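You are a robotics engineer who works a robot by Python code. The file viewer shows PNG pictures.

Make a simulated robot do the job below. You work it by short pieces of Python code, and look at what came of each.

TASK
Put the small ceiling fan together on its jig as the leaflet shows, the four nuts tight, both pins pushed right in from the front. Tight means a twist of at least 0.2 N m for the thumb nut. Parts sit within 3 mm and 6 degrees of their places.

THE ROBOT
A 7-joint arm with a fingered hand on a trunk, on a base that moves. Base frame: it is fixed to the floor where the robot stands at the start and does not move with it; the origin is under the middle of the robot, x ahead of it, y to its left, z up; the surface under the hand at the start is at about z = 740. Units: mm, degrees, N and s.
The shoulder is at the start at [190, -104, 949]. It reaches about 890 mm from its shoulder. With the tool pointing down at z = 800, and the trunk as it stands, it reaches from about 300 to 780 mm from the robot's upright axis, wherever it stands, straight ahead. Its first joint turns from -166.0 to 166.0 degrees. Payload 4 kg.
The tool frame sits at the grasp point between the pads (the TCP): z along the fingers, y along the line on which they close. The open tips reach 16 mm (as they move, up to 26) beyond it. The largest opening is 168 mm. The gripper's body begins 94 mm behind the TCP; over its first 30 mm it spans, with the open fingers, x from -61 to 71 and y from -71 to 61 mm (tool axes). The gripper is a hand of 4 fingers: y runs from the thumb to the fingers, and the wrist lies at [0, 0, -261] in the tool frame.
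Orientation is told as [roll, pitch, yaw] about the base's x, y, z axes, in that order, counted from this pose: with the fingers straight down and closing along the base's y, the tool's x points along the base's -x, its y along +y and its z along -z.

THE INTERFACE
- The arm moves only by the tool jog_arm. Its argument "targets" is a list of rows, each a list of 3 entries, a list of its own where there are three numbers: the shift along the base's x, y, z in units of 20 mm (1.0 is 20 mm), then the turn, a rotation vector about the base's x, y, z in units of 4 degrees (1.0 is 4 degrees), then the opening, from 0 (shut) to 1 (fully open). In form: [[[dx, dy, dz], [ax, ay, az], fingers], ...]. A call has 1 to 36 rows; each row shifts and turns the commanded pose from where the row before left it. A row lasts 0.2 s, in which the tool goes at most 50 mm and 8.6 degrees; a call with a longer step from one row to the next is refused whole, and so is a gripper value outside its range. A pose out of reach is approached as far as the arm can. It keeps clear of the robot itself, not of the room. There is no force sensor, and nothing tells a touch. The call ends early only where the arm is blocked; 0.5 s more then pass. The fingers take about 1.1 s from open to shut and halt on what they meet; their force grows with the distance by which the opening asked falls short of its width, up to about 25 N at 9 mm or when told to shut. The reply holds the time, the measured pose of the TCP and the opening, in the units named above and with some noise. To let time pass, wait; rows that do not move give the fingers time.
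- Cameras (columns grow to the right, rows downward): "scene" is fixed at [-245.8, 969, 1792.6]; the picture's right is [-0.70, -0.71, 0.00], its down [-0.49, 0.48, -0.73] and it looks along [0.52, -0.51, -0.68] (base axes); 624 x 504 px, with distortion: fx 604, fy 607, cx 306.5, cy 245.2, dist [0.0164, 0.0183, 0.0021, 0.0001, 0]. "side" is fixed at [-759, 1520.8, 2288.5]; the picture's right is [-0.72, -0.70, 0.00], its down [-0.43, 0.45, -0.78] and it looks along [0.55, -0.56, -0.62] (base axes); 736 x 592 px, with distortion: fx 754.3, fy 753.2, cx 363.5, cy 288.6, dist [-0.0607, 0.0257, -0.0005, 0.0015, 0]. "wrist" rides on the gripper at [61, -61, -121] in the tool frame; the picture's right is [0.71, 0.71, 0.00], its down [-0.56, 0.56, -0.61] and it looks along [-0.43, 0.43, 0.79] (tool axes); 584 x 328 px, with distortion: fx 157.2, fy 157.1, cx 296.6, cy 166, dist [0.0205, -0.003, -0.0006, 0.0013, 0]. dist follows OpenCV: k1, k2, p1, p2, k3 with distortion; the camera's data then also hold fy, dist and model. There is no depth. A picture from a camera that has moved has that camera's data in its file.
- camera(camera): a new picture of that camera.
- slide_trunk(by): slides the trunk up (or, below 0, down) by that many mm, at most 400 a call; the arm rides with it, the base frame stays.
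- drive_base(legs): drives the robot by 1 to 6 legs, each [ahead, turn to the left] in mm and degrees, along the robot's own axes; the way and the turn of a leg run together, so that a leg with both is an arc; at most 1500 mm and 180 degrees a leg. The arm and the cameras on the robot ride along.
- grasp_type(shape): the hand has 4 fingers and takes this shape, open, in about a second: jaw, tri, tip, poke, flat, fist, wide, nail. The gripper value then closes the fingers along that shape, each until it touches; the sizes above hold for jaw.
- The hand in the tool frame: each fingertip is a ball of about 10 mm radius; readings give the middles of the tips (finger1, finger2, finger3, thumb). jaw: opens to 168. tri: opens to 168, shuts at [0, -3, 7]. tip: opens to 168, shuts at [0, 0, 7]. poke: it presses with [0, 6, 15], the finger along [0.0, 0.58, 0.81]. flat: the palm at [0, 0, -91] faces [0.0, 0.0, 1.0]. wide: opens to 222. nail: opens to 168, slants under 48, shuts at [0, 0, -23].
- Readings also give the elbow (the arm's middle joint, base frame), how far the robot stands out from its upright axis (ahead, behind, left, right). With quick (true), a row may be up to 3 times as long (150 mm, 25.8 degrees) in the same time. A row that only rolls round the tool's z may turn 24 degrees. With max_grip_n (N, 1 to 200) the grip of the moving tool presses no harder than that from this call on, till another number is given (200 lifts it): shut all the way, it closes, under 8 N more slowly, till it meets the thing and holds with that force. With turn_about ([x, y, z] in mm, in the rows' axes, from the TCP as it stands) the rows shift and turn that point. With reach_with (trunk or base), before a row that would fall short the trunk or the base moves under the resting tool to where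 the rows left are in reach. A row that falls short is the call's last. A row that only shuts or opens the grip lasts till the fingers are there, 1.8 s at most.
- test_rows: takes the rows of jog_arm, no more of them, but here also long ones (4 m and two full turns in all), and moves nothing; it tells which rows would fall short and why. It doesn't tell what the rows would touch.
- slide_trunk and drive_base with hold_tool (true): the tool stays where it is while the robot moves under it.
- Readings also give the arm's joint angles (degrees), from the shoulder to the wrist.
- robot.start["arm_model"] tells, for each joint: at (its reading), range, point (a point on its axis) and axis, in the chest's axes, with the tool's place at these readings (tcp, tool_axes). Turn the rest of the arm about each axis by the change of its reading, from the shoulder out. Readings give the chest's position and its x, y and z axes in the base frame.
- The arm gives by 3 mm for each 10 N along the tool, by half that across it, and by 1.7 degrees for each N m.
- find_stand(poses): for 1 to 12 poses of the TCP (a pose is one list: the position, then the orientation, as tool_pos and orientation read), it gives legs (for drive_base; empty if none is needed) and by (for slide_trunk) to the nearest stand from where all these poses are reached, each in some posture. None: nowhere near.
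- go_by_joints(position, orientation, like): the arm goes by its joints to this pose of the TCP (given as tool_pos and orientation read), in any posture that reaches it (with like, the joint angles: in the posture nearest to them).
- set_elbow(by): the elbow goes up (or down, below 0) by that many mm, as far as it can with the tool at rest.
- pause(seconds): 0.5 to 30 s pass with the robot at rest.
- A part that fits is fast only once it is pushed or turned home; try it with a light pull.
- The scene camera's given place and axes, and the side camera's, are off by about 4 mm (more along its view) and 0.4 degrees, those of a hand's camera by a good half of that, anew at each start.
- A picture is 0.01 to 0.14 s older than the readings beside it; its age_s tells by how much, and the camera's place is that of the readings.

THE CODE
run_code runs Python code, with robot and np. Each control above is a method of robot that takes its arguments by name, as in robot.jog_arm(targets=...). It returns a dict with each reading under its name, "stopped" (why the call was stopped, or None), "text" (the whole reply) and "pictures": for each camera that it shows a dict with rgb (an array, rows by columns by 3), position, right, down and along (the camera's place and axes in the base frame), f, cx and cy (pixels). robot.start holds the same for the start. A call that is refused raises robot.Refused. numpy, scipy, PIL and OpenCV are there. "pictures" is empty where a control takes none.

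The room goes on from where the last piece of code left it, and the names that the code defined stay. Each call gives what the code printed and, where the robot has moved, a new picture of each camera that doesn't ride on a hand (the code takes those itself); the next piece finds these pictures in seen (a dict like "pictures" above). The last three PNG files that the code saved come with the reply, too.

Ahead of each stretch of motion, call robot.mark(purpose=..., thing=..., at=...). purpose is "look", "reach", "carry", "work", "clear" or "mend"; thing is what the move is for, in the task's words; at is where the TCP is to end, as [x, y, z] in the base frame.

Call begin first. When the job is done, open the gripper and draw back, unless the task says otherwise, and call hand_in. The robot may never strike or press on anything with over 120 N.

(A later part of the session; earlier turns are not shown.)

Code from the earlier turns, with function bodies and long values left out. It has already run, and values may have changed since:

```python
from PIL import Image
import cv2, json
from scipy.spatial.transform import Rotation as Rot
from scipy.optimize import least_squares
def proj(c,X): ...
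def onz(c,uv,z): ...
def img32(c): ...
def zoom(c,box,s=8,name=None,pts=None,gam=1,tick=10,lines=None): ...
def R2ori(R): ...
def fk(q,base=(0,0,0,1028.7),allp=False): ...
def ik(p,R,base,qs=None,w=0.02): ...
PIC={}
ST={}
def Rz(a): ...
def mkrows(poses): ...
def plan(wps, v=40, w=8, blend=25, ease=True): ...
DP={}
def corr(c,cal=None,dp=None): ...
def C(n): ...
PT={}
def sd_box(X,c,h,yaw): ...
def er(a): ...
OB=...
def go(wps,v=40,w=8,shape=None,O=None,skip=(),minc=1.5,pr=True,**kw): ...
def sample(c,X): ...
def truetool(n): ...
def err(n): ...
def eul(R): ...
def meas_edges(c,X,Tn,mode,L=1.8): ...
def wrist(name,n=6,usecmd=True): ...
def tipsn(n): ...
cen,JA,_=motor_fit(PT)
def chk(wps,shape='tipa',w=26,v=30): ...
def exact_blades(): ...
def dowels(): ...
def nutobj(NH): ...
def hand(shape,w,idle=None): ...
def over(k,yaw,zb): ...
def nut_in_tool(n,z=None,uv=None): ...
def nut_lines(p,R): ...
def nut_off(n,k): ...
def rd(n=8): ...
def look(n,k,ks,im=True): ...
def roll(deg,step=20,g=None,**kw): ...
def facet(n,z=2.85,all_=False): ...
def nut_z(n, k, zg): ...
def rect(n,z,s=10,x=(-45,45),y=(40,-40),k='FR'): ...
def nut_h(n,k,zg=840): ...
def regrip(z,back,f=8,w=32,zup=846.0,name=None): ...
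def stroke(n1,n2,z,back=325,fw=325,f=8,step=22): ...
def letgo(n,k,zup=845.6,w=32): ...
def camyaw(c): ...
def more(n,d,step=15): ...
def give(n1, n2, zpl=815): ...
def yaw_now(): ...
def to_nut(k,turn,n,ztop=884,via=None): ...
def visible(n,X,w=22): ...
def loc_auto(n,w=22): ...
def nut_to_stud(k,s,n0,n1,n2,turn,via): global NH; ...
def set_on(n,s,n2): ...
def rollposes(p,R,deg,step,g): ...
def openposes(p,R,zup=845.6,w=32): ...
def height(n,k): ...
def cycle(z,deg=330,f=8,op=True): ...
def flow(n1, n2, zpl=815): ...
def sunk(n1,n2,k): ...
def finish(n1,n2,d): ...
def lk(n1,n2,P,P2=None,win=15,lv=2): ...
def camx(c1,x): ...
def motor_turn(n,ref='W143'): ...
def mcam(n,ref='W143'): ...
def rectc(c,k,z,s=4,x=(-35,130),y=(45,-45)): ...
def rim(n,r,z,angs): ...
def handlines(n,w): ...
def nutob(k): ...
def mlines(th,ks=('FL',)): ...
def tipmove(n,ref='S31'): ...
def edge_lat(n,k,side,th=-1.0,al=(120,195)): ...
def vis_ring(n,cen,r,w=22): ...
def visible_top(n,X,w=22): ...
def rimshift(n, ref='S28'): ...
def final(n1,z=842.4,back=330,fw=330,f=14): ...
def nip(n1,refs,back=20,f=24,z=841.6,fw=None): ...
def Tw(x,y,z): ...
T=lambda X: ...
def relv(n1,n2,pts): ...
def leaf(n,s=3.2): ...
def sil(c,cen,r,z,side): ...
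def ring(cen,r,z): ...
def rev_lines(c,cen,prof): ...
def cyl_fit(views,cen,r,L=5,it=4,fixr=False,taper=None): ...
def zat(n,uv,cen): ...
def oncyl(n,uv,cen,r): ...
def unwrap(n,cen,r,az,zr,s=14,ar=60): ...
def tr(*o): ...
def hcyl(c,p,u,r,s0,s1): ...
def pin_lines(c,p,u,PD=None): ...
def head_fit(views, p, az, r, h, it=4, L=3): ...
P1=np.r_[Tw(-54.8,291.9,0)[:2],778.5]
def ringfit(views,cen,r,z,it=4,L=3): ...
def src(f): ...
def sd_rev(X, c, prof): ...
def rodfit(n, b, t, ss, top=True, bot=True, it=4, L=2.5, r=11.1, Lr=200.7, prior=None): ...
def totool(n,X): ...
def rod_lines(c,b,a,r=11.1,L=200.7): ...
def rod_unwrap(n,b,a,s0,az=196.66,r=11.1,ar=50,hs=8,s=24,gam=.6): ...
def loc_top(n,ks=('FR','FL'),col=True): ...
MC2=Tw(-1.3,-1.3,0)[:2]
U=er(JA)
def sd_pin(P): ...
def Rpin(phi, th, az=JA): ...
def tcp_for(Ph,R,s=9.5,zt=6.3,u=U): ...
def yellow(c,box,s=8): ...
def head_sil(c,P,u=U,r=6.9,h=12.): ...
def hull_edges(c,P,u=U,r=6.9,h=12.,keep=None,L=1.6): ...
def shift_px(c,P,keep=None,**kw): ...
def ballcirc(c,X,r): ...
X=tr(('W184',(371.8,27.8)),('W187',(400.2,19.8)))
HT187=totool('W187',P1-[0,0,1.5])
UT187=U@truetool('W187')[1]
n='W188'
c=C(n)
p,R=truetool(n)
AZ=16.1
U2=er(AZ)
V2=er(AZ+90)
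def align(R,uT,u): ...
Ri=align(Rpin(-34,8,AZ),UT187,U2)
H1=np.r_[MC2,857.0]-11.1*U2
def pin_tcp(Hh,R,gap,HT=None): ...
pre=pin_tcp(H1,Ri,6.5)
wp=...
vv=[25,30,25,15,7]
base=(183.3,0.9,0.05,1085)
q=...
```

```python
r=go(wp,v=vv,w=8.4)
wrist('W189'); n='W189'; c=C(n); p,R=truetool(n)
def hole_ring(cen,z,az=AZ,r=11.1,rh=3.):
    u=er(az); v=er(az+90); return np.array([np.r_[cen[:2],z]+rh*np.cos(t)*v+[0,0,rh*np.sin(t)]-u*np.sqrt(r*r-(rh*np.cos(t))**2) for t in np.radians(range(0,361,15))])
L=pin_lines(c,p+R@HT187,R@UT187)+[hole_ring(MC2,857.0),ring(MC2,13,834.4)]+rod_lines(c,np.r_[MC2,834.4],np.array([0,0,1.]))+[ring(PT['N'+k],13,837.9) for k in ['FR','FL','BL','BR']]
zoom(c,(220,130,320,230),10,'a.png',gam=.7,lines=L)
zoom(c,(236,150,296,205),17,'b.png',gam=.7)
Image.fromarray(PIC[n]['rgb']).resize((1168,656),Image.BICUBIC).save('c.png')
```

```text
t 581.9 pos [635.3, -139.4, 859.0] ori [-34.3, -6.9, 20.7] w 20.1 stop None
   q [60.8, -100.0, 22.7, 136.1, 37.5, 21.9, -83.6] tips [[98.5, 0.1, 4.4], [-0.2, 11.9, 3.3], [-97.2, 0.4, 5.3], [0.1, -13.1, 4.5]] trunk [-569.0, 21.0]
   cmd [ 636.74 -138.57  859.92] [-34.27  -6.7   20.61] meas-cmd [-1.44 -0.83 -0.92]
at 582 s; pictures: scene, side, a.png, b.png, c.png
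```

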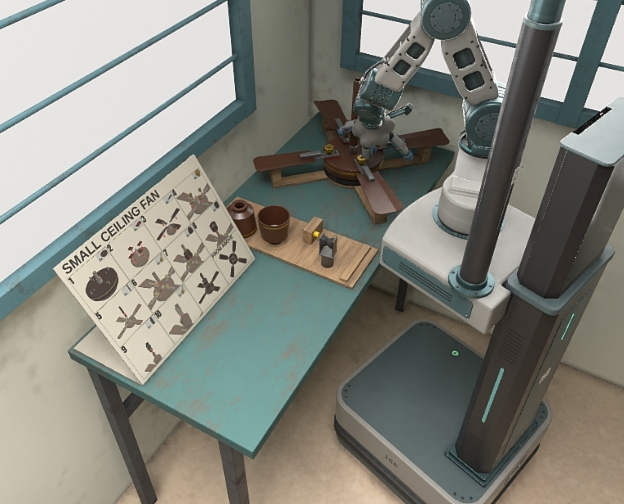

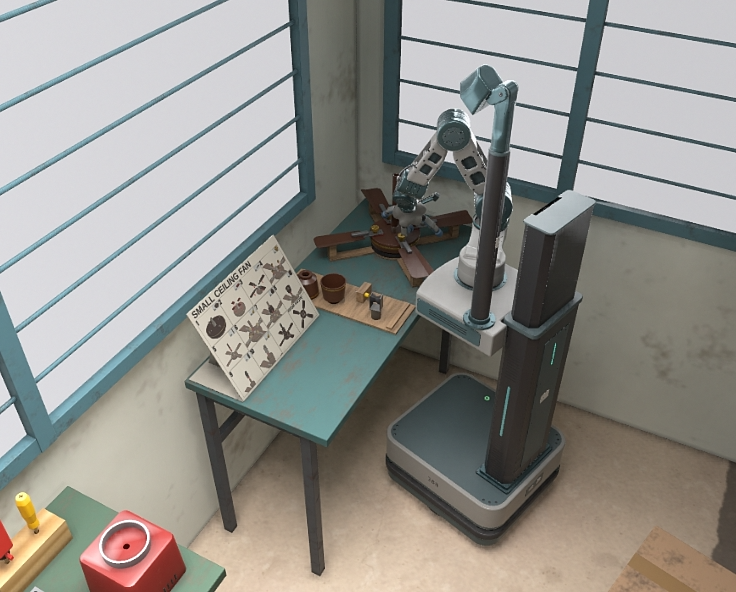

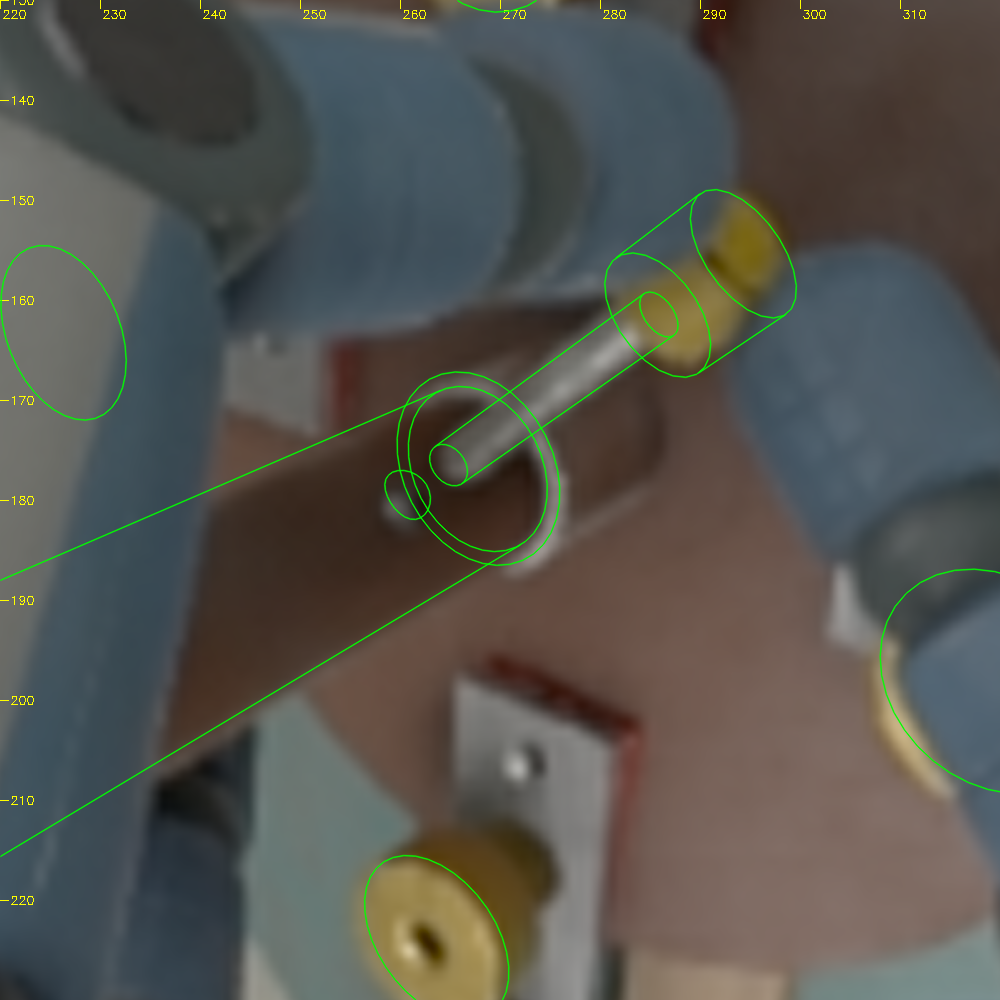

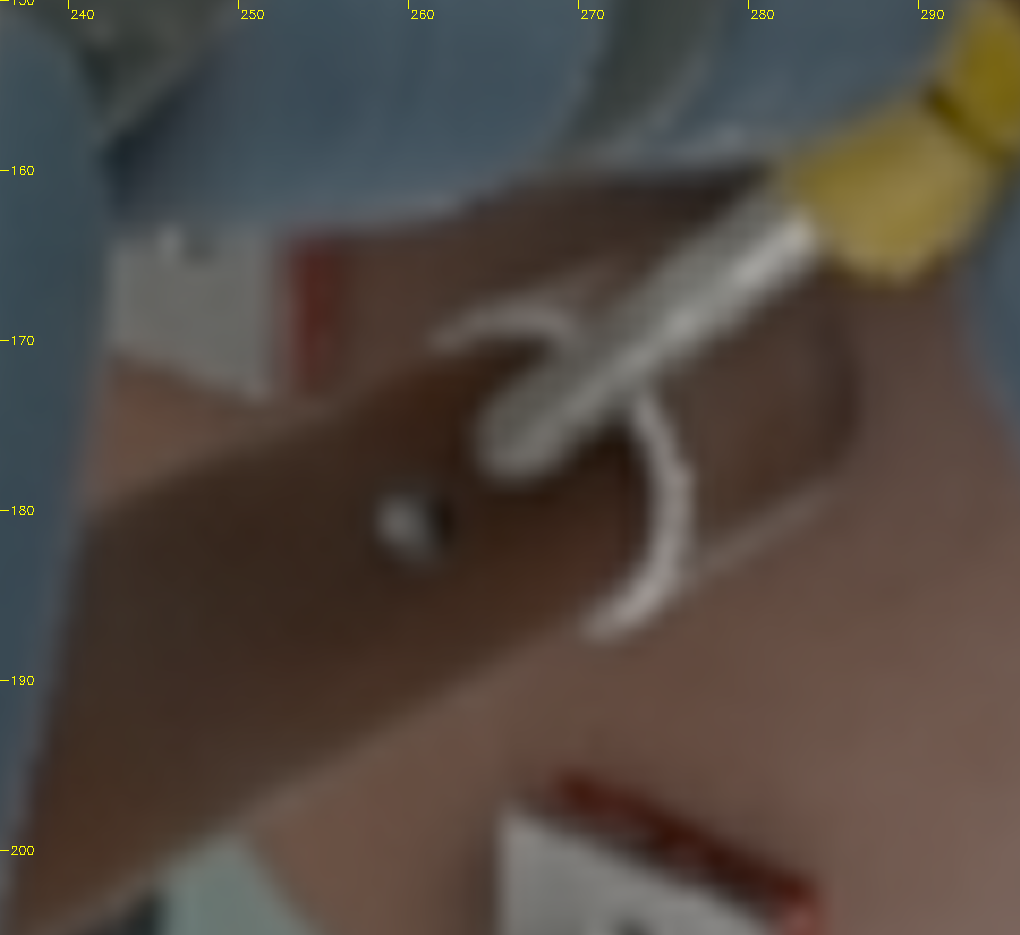

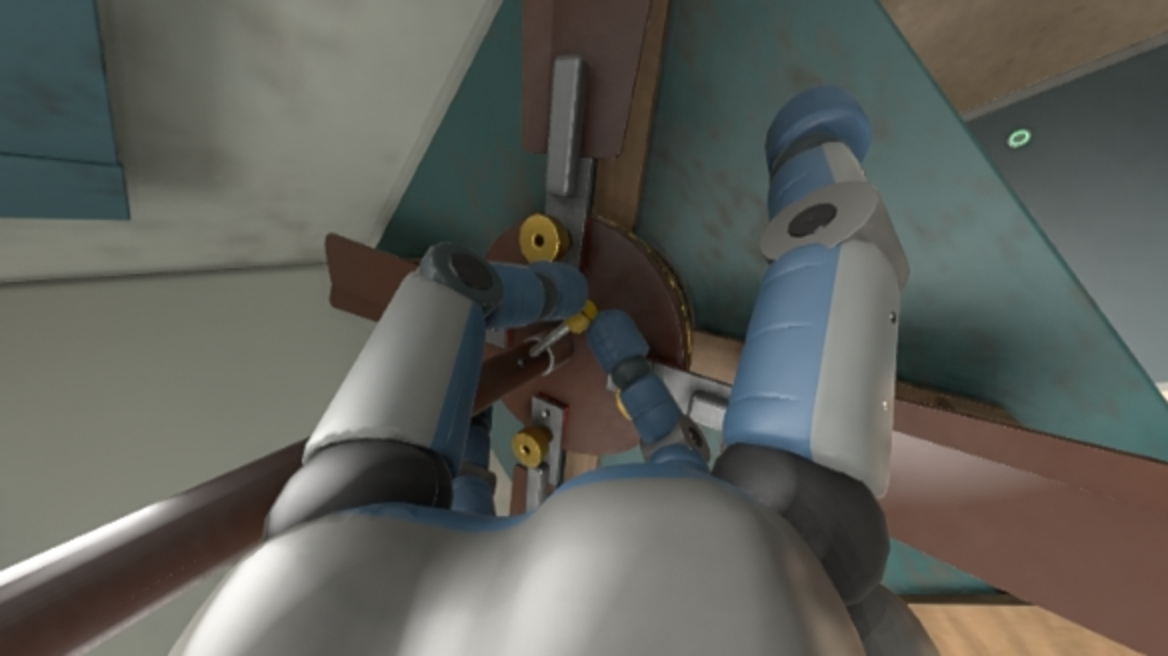

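```python
wrist('W189',n=20); n='W189'
# motor model: turned -0.55 deg about the collar
MR=Rz(-0.55); MCn=np.r_[MC2,0]
print('collar',PT['collar'],MC2)
PT2={k:MR@(PT[k]-[698.45,-122.9,0])+MCn for k in PT if k in ['NFR','NFL','NBL','NBR','dFR','dFL','dBL','dBR','collar','shaftTop']}
def loc_pts(n,feat,prior=(.7,.7,.7,.12,.12,.12),it=4,extra=None):
    # feat: list of (points, tangents, weight); edge-based pose correction of the camera
    DP.pop(n,None); x=np.zeros(6)
    for i in range(it):
        c=corr(PIC[n],None,x); M=[]
        for X,Tn,sg in feat:
            q,nn=meas_edges(c,X,Tn,['grad']*len(X),2.0 if i<2 else 1.3); M.append((X,q,nn,sg))
        def f(y):
            c=corr(PIC[n],None,y); o=[((proj(c,X)-q)*nn).sum(1)/sg for X,q,nn,sg in M]
            if extra: o+=[((proj(c,X)-uv)/sg).ravel() for X,uv,sg in extra]
            return np.concatenate(o+[y/np.array(prior)])
        s=least_squares(f,x,loss='soft_l1'); x=s.x
    DP[n]=x; c=C(n); print(n,'dp',x.round(2),'res',[ (round(float(np.mean(((proj(c,X)-q)*nn).sum(1))),2),round(float(np.std(((proj(c,X)-q)*nn).sum(1))),2)) for X,q,nn,sg in M],'err',err(n))
def arc(cen,r,angs,sg=.6):
    A=np.radians(np.array(angs,float)); N=np.c_[np.cos(A),np.sin(A),0*A]; return (np.array(cen)+r*N,np.c_[-N[:,1],N[:,0],0*A],sg)
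c=C(n)
F=[arc(PT2['NFR'],13,np.arange(0,360,15)),arc(PT2['NBL'],13,np.arange(0,360,15)),arc(PT2['collar'],13,list(range(95,190,10))+list(range(245,290,10)),.4)]
zoom(c,(240,95,330,245),7,'a.png',gam=.7,pts=np.vstack([f[0] for f in F]))
zoom(c,(250,160,290,195),26,'b.png',gam=.55);
```

```text
collar [ 698.48 -122.88  834.33] [ 698.18 -123.31]
at 582 s; pictures: a.png, b.png
```

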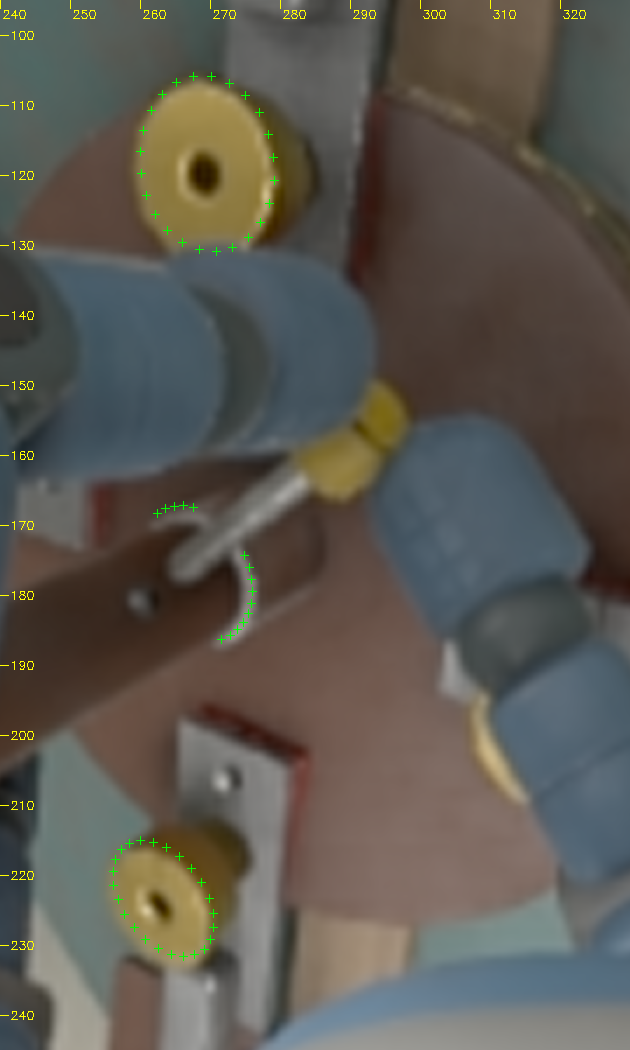

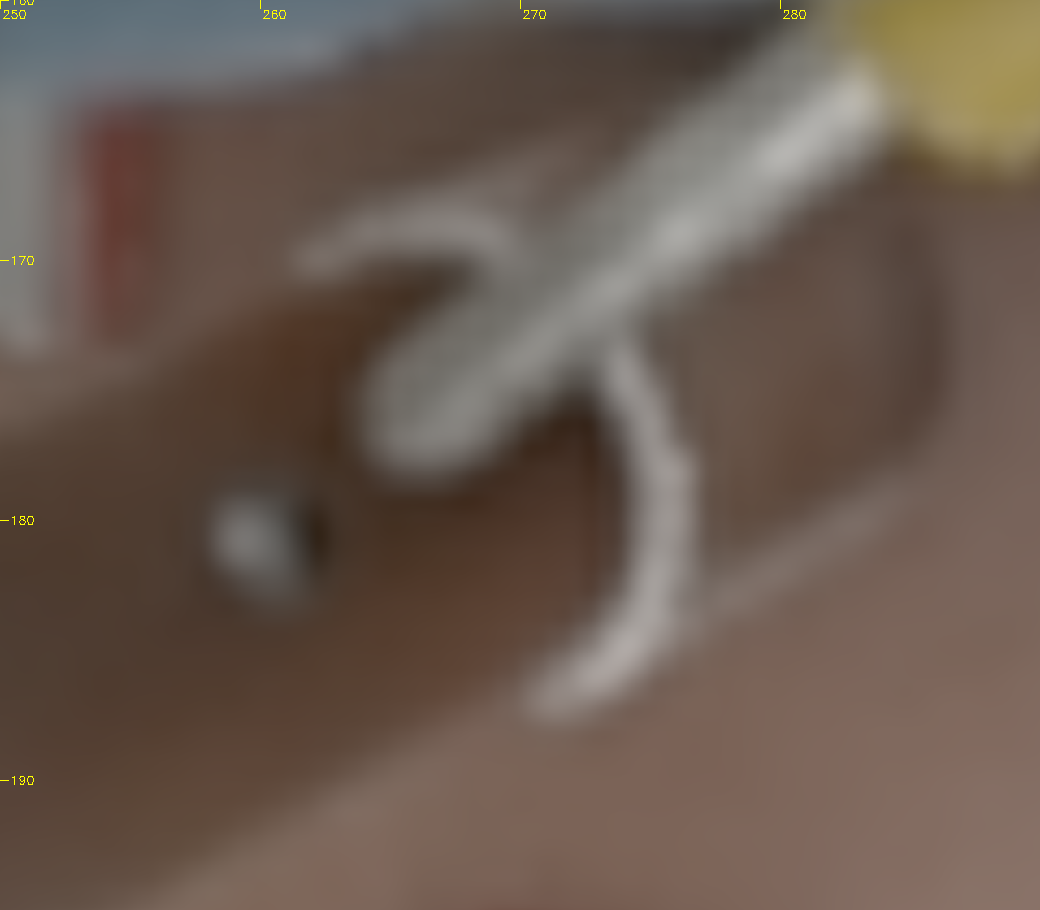

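```python
n='W189'; DP.pop(n,None); c=C(n)
def keepf(f,fn,c): k=fn(proj(c,f[0])); return (f[0][k],f[1][k],f[2])
def ridge_arc(c,cen,r,angs,L=2.2):
    A=np.radians(np.array(angs,float)); N=np.c_[np.cos(A),np.sin(A),0*A]; cen=np.array(cen,float)
    for _ in range(3):
        s=np.linspace(-L,L,45); v=sample(c,cen+(r+s[None,:,None])*N[:,None]).mean(2); v=v-np.maximum(v[:,:3].mean(1),v[:,-3:].mean(1))[:,None]; w=np.maximum(v-.4*v.max(1,keepdims=True),0); o=(w*s).sum(1)/(w.sum(1)+1e-9)
        x=least_squares(lambda x:N[:,:2]@x-o,np.zeros(2),loss='soft_l1',f_scale=.15); cen[:2]+=x.x
    return cen,np.std(x.fun)
cc,sd=ridge_arc(c,PT2['collar'],12.05,list(range(100,190,8))+list(range(250,290,8))); print(cc-PT2['collar'],sd)
F=[keepf(arc(PT2['NFR'],13,np.arange(0,360,12)),lambda u:u[:,1]<127,c),arc(PT2['NBL'],13,np.arange(0,360,12))]
loc_pts(n,F,extra=[(PT2['collar'],proj(c,cc),.15)])
c=C(n); p,R=truetool(n); print('collar res',proj(c,PT2['collar'])-proj(corr(PIC[n]),cc),'rot',eul(R@Ri.T))
def pinfit(n,HT,UT,it=4,ss=np.arange(6,32,2.),L=2.0,tip=True,Lp=34.5,pr=True):
    # pin pose in the tool frame: shift of the head in x,z (y kept), pivot about y and swing about z
    c=C(n); p,R=truetool(n); x=np.zeros(6)
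    def pose(x): return p+R@(HT+x[:3]),R@Rot.from_rotvec(np.radians([0,x[3],x[4]])).as_matrix()@UT
    def pts(x):
        P,u=pose(x); d=c['position']-P; d=d-(d@u)*u; D=np.linalg.norm(d); d/=D; e=np.cross(u,d); r=2.5+x[5]
        X=[P+s*u+sg*r*e for s in ss for sg in (1,-1)]; Tn=[u]*len(X)
        if tip:
            for t in np.radians([-45,-22,0,22,45]): w=np.cos(t)*d+np.sin(t)*e; X.append(P+Lp*u+(r-.5)*w); Tn.append(np.cross(u,w))
        return np.array(X),np.array(Tn)
    for i in range(it):
        X,Tn=pts(x); q,nn=meas_edges(c,X,Tn,['grad']*len(X),L if i<2 else 1.3)
        s=least_squares(lambda y:np.r_[((proj(c,pts(y)[0])-q)*nn).sum(1)/.35,y/[1,.4,.6,2,.5,.2]],x,loss='soft_l1'); x=s.x
    P,u=pose(x)
    if pr: print(n,'pin',x.round(2),'res',round(np.median(np.abs(s.fun[:-6]))*.35,2),'tip T',T(P+Lp*u),'dir az/el',round(np.degrees(np.arctan2(u[1],u[0])),2),round(np.degrees(np.arcsin(u[2])),2))
    return P,u
pinfit('W188',HT187,UT187); P,u=pinfit(n,HT187,UT187)
tip=P+34.5*u; d=tip-H1; print('tip-hole (u,v,z)',d@U2,d@V2,d[2])
zoom(c,(250,160,290,195),26,'b.png',gam=.55,lines=pin_lines(c,P,u)+[hole_ring(MC2,857.0),ring(MC2,13,834.4),ring(MC2,11.1,834.4)]);
for d,nm in ((U2,'u'),(V2,'v'),(np.array([0,0,1.]),'z')): print(nm,proj(c,H1+d)-proj(c,H1))
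```

```text
[-0.02  1.14  0.  ] 0.14120685828928722
W189 dp [ 0.08 -0.66 -0.93  0.11 -0.08  0.06] res [(-0.15, 0.26), (-0.09, 0.29)] err [-0.76 -1.32 -1.51]
collar res [-0.67  0.27] rot [-0.01 -0.08  0.08]
W188 pin [ 0.31  0.19 -0.09 -3.22 -0.39 -2.14] res 0.15 tip T [-60.8 290.9 814.1] dir az/el 15.31 3.03
W189 pin [ 0.26  0.43 -0.23 -1.33 -0.25 -1.26] res 0.21 tip T [-20.3  -1.1 856. ] dir az/el 17.13 1.03
tip-hole (u,v,z) -7.884054004136721 0.039811855487584265 -0.9585101950746093
u [-0.52  0.37]
v [0.47 0.77]
z [-0.6   0.31]
at 582 s; pictures: b.png
```

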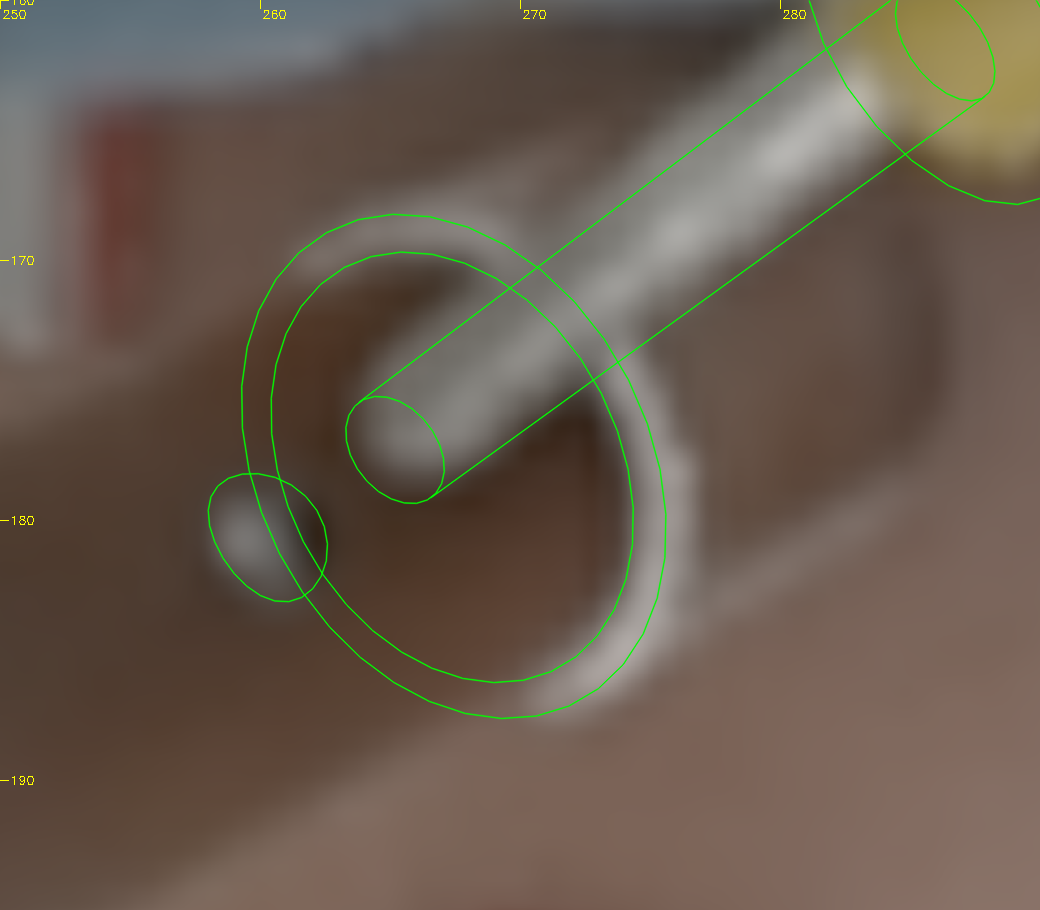

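```python
def pin_prof(n,HT,UT,ss,half=6.):
    c=C(n); p,R=truetool(n); P=p+R@HT; u=R@UT; d=c['position']-P; d=d-(d@u)*u; d/=np.linalg.norm(d); e=np.cross(u,d)
    if e@V2<0: e=-e
    t=np.arange(-half,half+.01,.1); return t,np.array([sample(c,P+s*u+t[:,None]*e) for s in ss]),e
def pin_edges(n,HT,UT,ss=(8,11,14,17,24,27,30)):
    t,v,e=pin_prof(n,HT,UT,ss); out=[]
    for s,x in zip(ss,v):
        g=x[:,2]; o=[]
        for side in (-1,1):
            tt=t*side; bg=g[(tt>4.2)&(tt<5.2)].mean(); fg=g[(tt>1.0)&(tt<1.7)].mean(); m=(tt>1.3)&(tt<4.4); fr=np.clip((g[m]-bg)/(fg-bg),0,1); o.append(side*(1.3+fr.mean()*3.1))
        out.append([s,o[0],o[1],(o[0]+o[1])/2,(o[1]-o[0])/2])
    return np.array(out),e
o,e=pin_edges('W189',HT187,UT187); print(o,e@U2,e@V2,e[2])
def strip(n,HT,UT,s0=-14,s1=52,half=9,sc=16,gam=.6,marks=(0,34.5)):
    c=C(n); p,R=truetool(n); P=p+R@HT; u=R@UT; d=c['position']-P; d=d-(d@u)*u; d/=np.linalg.norm(d); e=np.cross(u,d)
    if e@V2<0: e=-e
    S,Tt=np.meshgrid(np.arange(s0,s1,1/sc),np.arange(-half,half,1/sc)); uv=proj(c,P+S[...,None]*u+Tt[...,None]*e).astype(np.float32); im=cv2.remap(img32(c),uv[...,0],uv[...,1],cv2.INTER_CUBIC)
    im=(255*(np.clip(im,0,255)/255)**gam).astype(np.uint8).copy()
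    for t in (-2.5,2.5):
        for s in range(int(s0),int(s1),4): cv2.line(im,(int((s-s0)*sc),int((t+half)*sc)),(int((s+.7-s0)*sc),int((t+half)*sc)),(0,255,0),1)
    for s in range(-10,int(s1),5): x=int((s-s0)*sc); cv2.line(im,(x,0),(x,10),(255,255,0),1); cv2.putText(im,str(s),(x+2,22),0,.4,(255,255,0),1)
    cv2.putText(im,n,(5,im.shape[0]-6),0,.5,(0,255,255),1); return im
Image.fromarray(np.vstack([strip('W188',HT187,UT187),strip('W189',HT187,UT187)])).save('a.png')
p,R=truetool('W189'); tip=p+R@(HT187+34.5*UT187); d=tip-H1; print('model tip-hole',d@U2,d@V2,d[2])
```

```text
[[ 8.   -2.9   2.11 -0.39  2.5 ]
 [11.   -2.99  2.22 -0.39  2.6 ]
 [14.   -2.97  2.2  -0.38  2.58]
 [17.   -2.66  2.32 -0.17  2.49]
 [24.   -3.12  2.13 -0.49  2.63]
 [27.   -2.13  2.53  0.2   2.33]
 [30.   -2.49  2.8   0.16  2.64]] -0.0012652709436350652 0.9932525295452326 -0.11596469997992101
model tip-hole -7.585632063554658 -0.9935914938572138 -1.45506677907224
at 582 s; pictures: a.png
```

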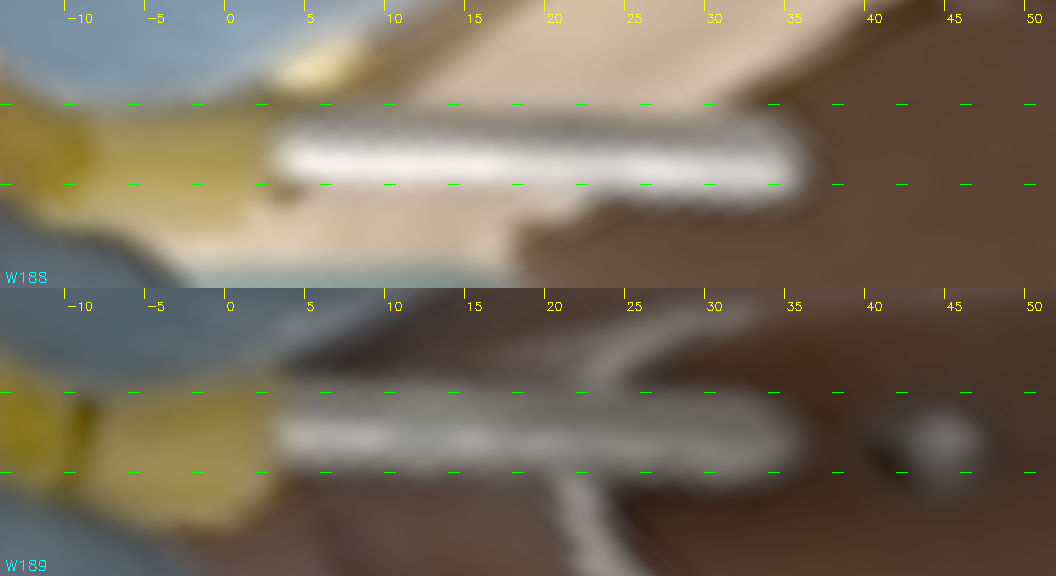

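```python
p=ST['cp'].copy(); Z=np.array([0,0,1.])
r=go([(p+3*U2+.75*V2+.8*Z,None,None),(p+6*U2+.75*V2+.8*Z,None,None)],v=3)
def loc_pin(n):
    DP.pop(n,None); c=C(n)
    F=[keepf(arc(PT2['NFR'],13,np.arange(0,360,12)),lambda u:(u[:,1]<127)&(u[:,1]>3),c),arc(PT2['NBL'],13,np.arange(0,360,12))]
    loc_pts(n,F); p,R=truetool(n); d=p+R@(HT187+34.5*UT187)-H1; print('model tip-hole',round(d@U2,2),round(d@V2,2),round(d[2],2),'rot',eul(R@Ri.T))
wrist('W190',n=20); n='W190'; loc_pin(n); c=C(n); p,R=truetool(n)
Image.fromarray(np.vstack([strip('W189',HT187,UT187),strip('W190',HT187,UT187)])).save('a.png')
zoom(c,(250,160,290,195),26,'b.png',gam=.55,lines=[hole_ring(MC2,857.0),ring(MC2,13,834.4),ring(MC2,11.1,834.4)]);
print(pin_edges(n,HT187,UT187)[0])
```

```text
t 582.8 pos [640.3, -137.4, 860.1] ori [-34.3, -6.9, 20.7] w 20.1 stop None
   q [60.1, -99.1, 23.1, 135.0, 37.7, 22.5, -84.2] tips [[98.5, 0.1, 4.4], [-0.2, 11.9, 3.3], [-97.2, 0.4, 5.3], [0.1, -13.1, 4.5]] trunk [-569.0, 21.0]
   cmd [ 642.3  -136.18  860.72] [-34.27  -6.7   20.61] meas-cmd [-2.   -1.22 -0.62]
W190 dp [ 0.13 -0.82 -0.75  0.05 -0.05  0.01] res [(-0.28, 0.15), (-0.15, 0.26)] err [-0.6  -1.11 -1.3 ]
model tip-hole -1.38 -0.11 -0.38 rot [ 0.05 -0.15  0.05]
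[[ 8.   -2.62  2.07 -0.28  2.34]
 [11.   -2.82  2.23 -0.29  2.52]
 [14.   -2.98  2.48 -0.25  2.73]
 [17.   -3.3   4.4   0.55  3.85]
 [24.   -2.5   2.48 -0.01  2.49]
 [27.   -2.53  2.45 -0.04  2.49]
 [30.   -2.35  2.71  0.18  2.53]]
at 583 s; pictures: scene, side, a.png, b.png
```

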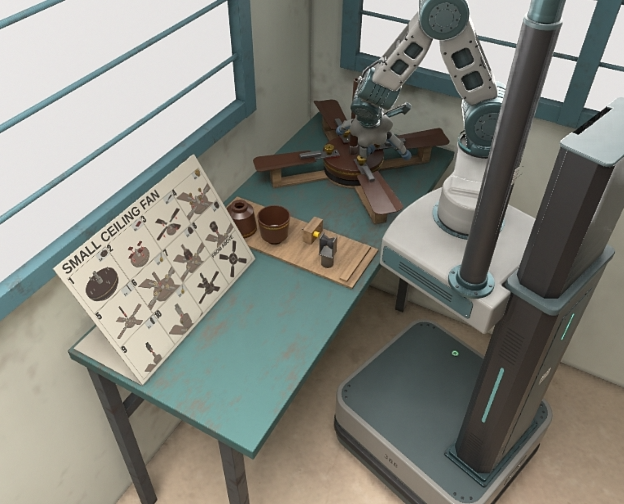

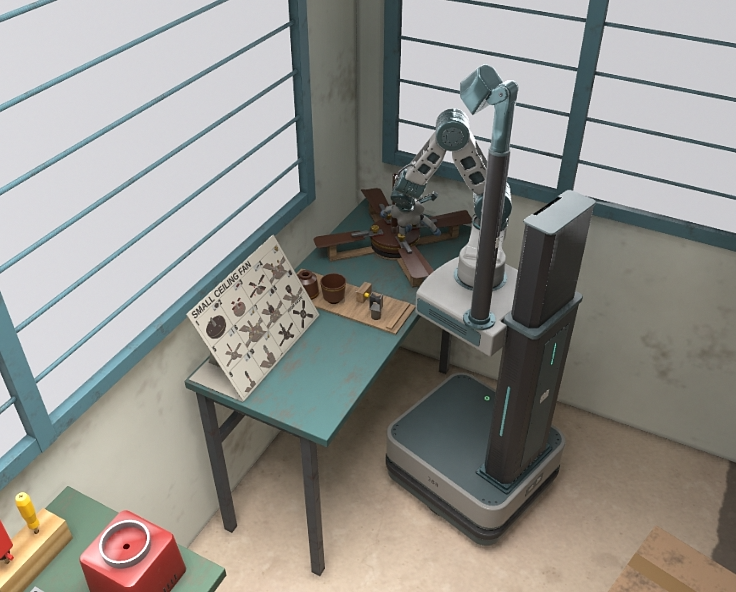

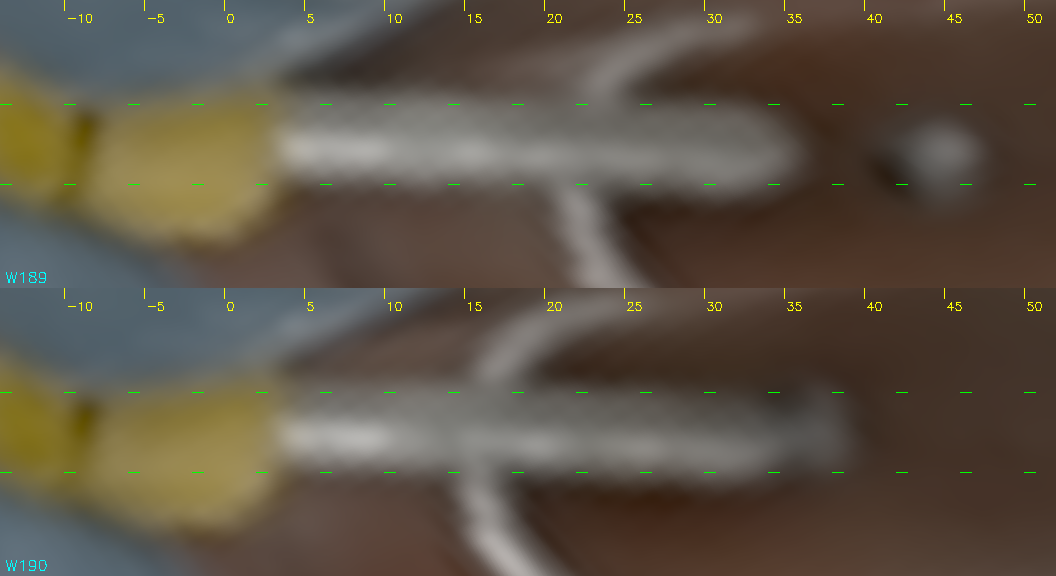

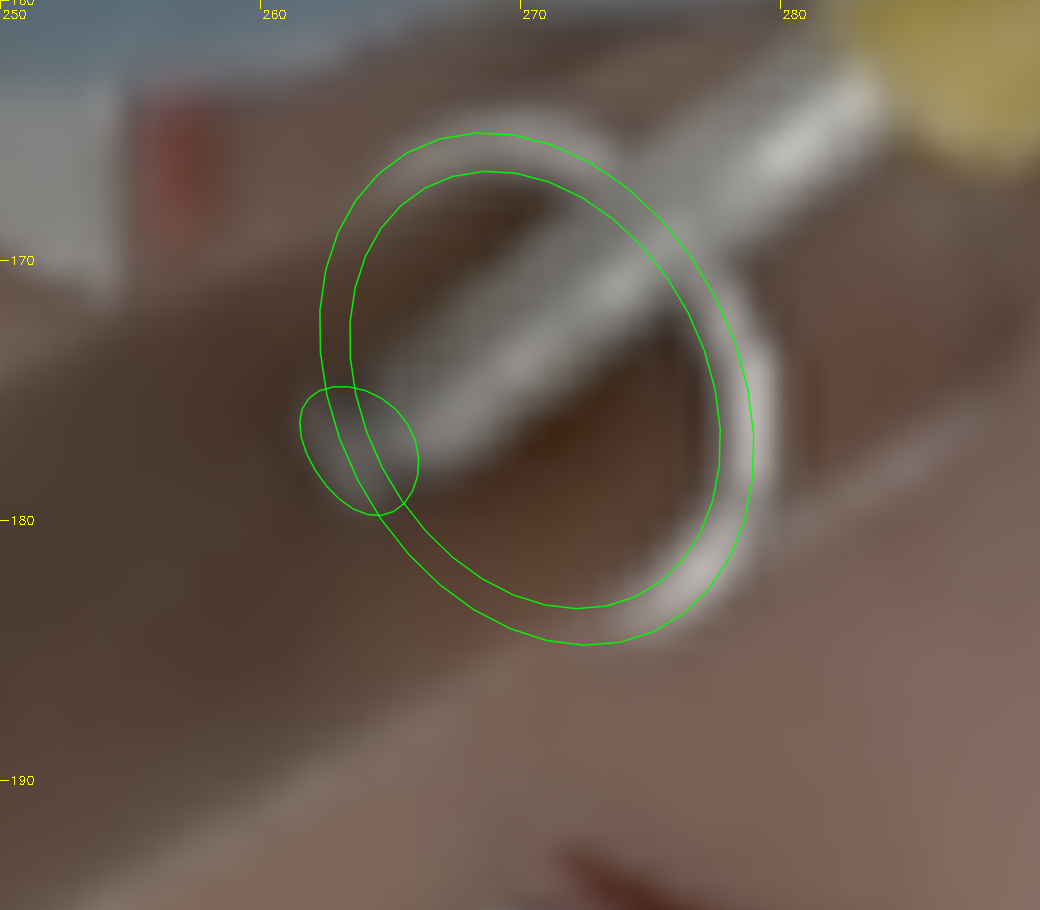

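```python
robot.mark(purpose='work',thing='first yellow pin',at=[float(x) for x in ST['cp']+36*U2])
p=ST['cp'].copy()
r=go([(p+1*U2-.2*V2,None,None),(p+8*U2-.2*V2+.1*Z,None,None)],v=2)
wrist('W191',n=12); n='W191'; loc_pin(n); c=C(n); p,R=truetool(n)
Image.fromarray(np.vstack([strip('W190',HT187,UT187),strip('W191',HT187,UT187)])).save('a.png')
zoom(c,(255,148,300,188),24,'b.png',gam=.55,lines=[hole_ring(MC2,857.0),ring(MC2,13,834.4),ring(MC2,11.1,834.4)]);
```

```text
t 584.3 pos [648.3, -133.2, 859.4] ori [-34.3, -6.9, 20.7] w 18.4 stop None
   q [59.3, -97.9, 23.8, 133.6, 37.8, 22.7, -85.0] tips [[97.2, -0.5, 4.3], [0.2, 11.1, 3.2], [-97.2, 0.4, 5.3], [0.6, -14.7, 5.0]] trunk [-569.0, 21.0]
   cmd [ 650.04 -134.16  860.82] [-34.27  -6.7   20.61] meas-cmd [-1.74  0.96 -1.42]
W191 dp [-0.01 -0.87 -0.53  0.03 -0.05  0.01] res [(-0.28, 0.16), (-0.16, 0.19)] err [-1.15 -0.58 -1.35]
model tip-hole 6.25 0.4 -0.3 rot [ 0.06 -0.17  0.11]
at 584 s; pictures: scene, side, a.png, b.png
```

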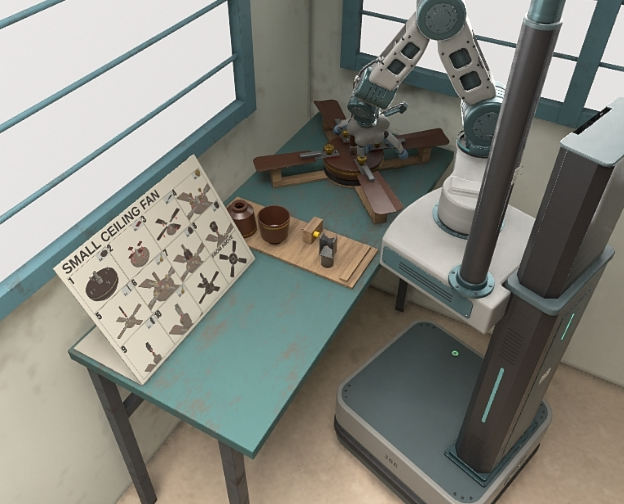

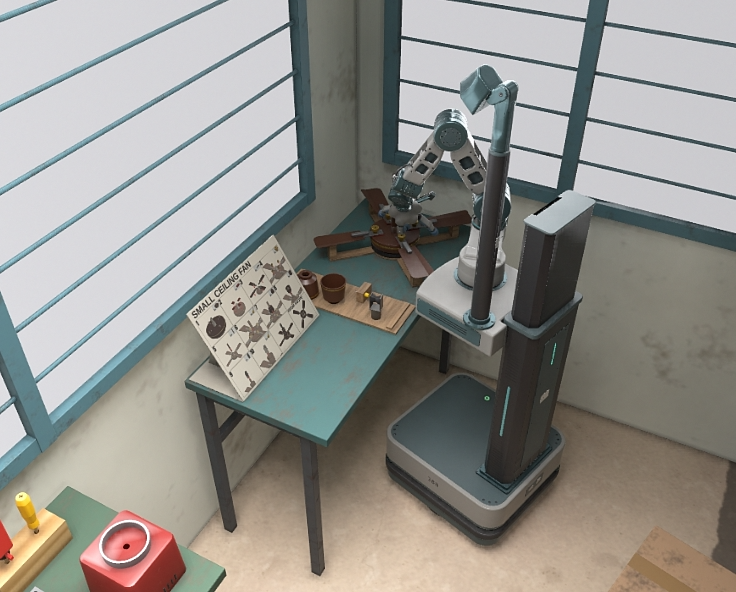

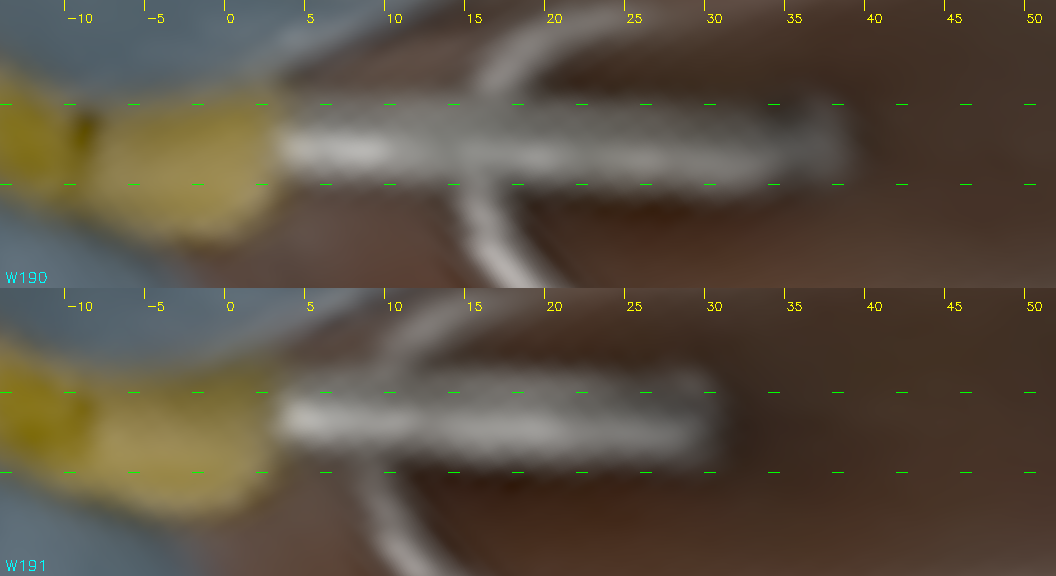

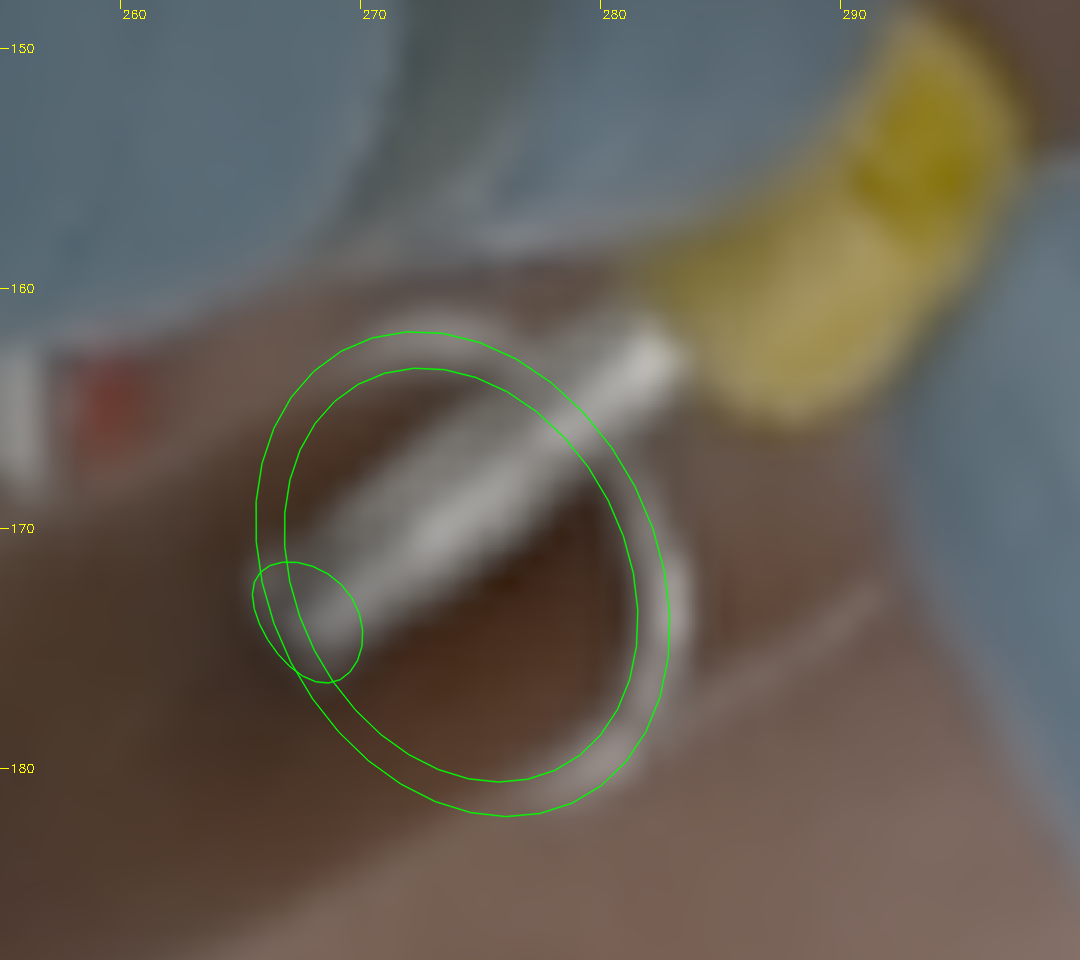

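```python
p=ST['cp'].copy(); o=-0.55*V2+0.45*Z
r=go([(p+4*U2+o,None,None),(p+24.5*U2+o,None,None)],v=[2.5,3.5])
wrist('W192',n=12); n='W192'; loc_pin(n); c=C(n); p,R=truetool(n)
Image.fromarray(np.vstack([strip('W191',HT187,UT187),strip('W192',HT187,UT187)])).save('a.png')
zoom(c,(255,135,315,188),18,'b.png',gam=.55,lines=[hole_ring(MC2,857.0),ring(MC2,13,834.4),ring(MC2,11.1,834.4)]);
```

```text
t 586.5 pos [672.7, -128.5, 860.3] ori [-34.3, -6.9, 20.7] w 17.7 stop None
   q [57.1, -93.8, 26.0, 129.3, 38.2, 23.4, -87.9] tips [[97.2, -0.5, 4.3], [-0.1, 11.9, 3.3], [-97.2, 0.4, 5.3], [-0.6, -14.1, 5.3]] trunk [-569.0, 21.0]
   cmd [ 673.73 -127.89  861.27] [-34.27  -6.7   20.61] meas-cmd [-1.03 -0.61 -0.97]
W192 dp [-0.36 -0.47 -0.88  0.05 -0.11 -0.09] res [(-0.24, 0.16), (-0.1, 0.18)] err [-1.12 -0.63 -1.5 ]
model tip-hole 30.76 -0.13 -0.07 rot [ 0.07 -0.08  0.2 ]
at 587 s; pictures: scene, side, a.png, b.png
```

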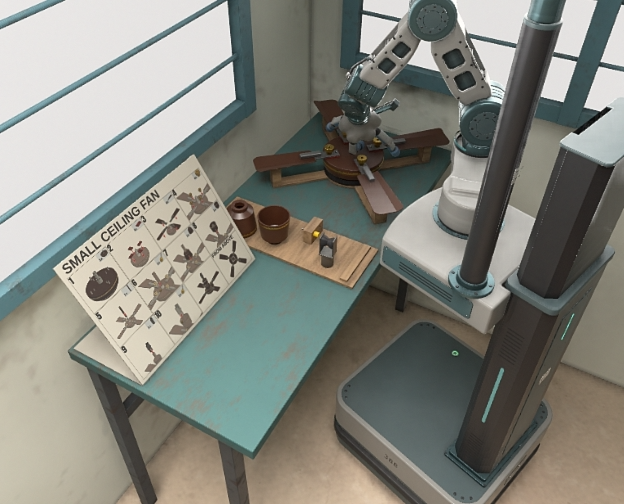

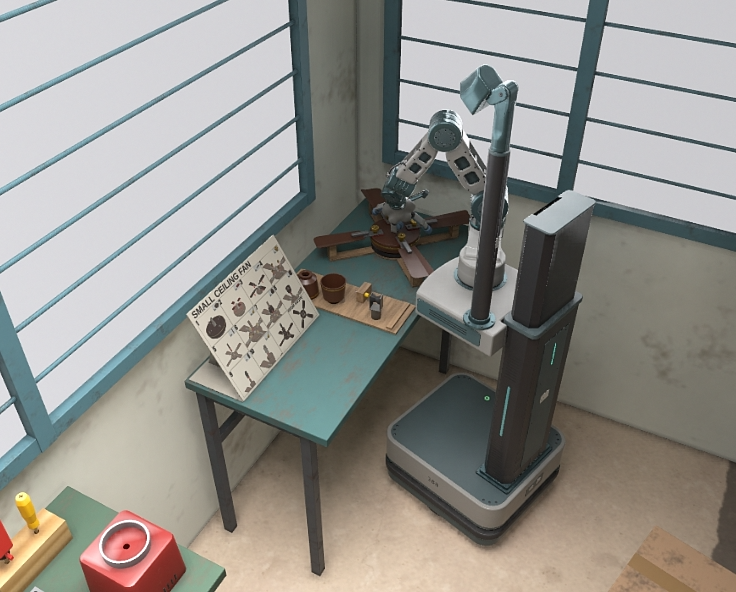

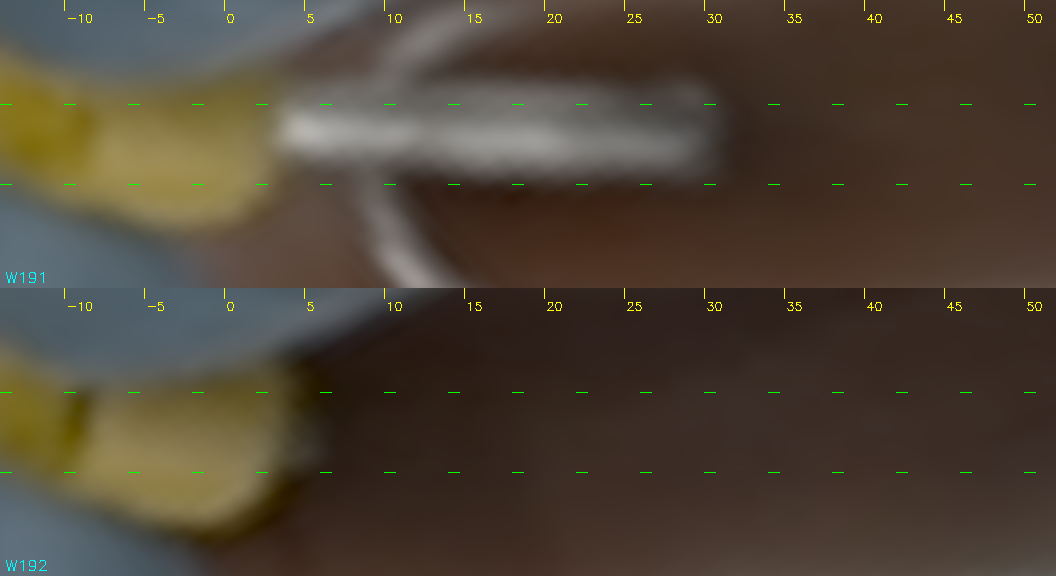

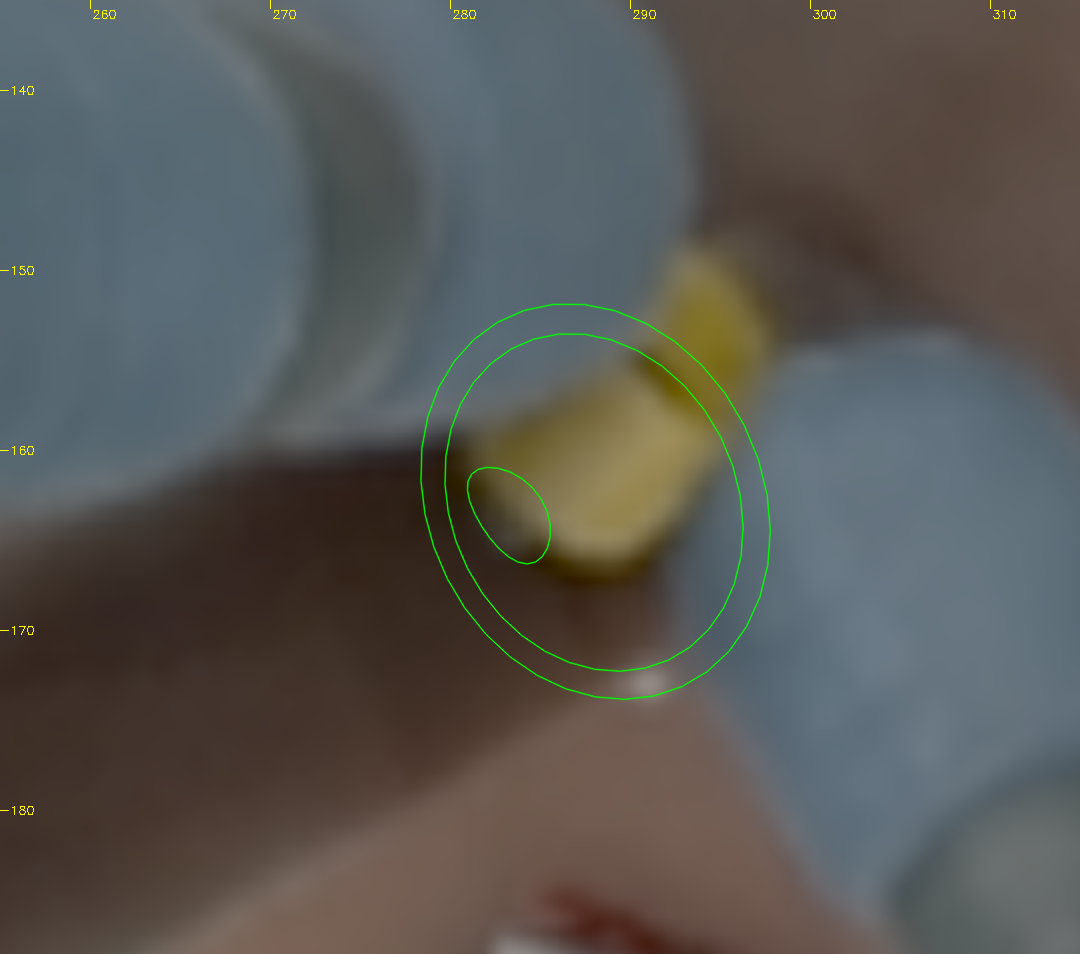

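```python
p=ST['cp'].copy()
r=go([(p+6.5*U2,None,None)],v=1.7)
wrist('W193',n=12); n='W193'; loc_pin(n); c=C(n); p,R=truetool(n)
print(give('W192','W193'))
Image.fromarray(np.vstack([strip('W192',HT187,UT187),strip('W193',HT187,UT187)])).save('a.png')
zoom(c,(255,135,315,188),18,'b.png',gam=.55,lines=hcyl(c,H1,U2,6.9,-12,0));
```

```text
t 587.9 pos [676.1, -126.3, 861.1] ori [-34.2, -6.9, 20.8] w 17.7 stop None
   q [56.5, -92.8, 26.4, 128.1, 38.3, 23.9, -88.7] tips [[97.2, -0.5, 4.3], [0.7, 11.9, 4.3], [-97.2, 0.4, 5.3], [-0.3, -13.2, 4.4]] trunk [-569.0, 21.0]
   cmd [ 679.97 -126.09  861.27] [-34.27  -6.7   20.61] meas-cmd [-3.87 -0.21 -0.17]
W193 dp [ 0.55 -0.8  -0.14  0.06 -0.   -0.08] res [(-0.24, 0.17), (-0.1, 0.19)] err [-2.58 -1.08 -0.76]
model tip-hole 35.74 -0.12 0.72 rot [ 0.09 -0.15  0.25]
(array([ 1.38, -0.15,  0.9 ,  3.46,  0.93,  5.53]), 46)
at 588 s; pictures: scene, side, a.png, b.png
```

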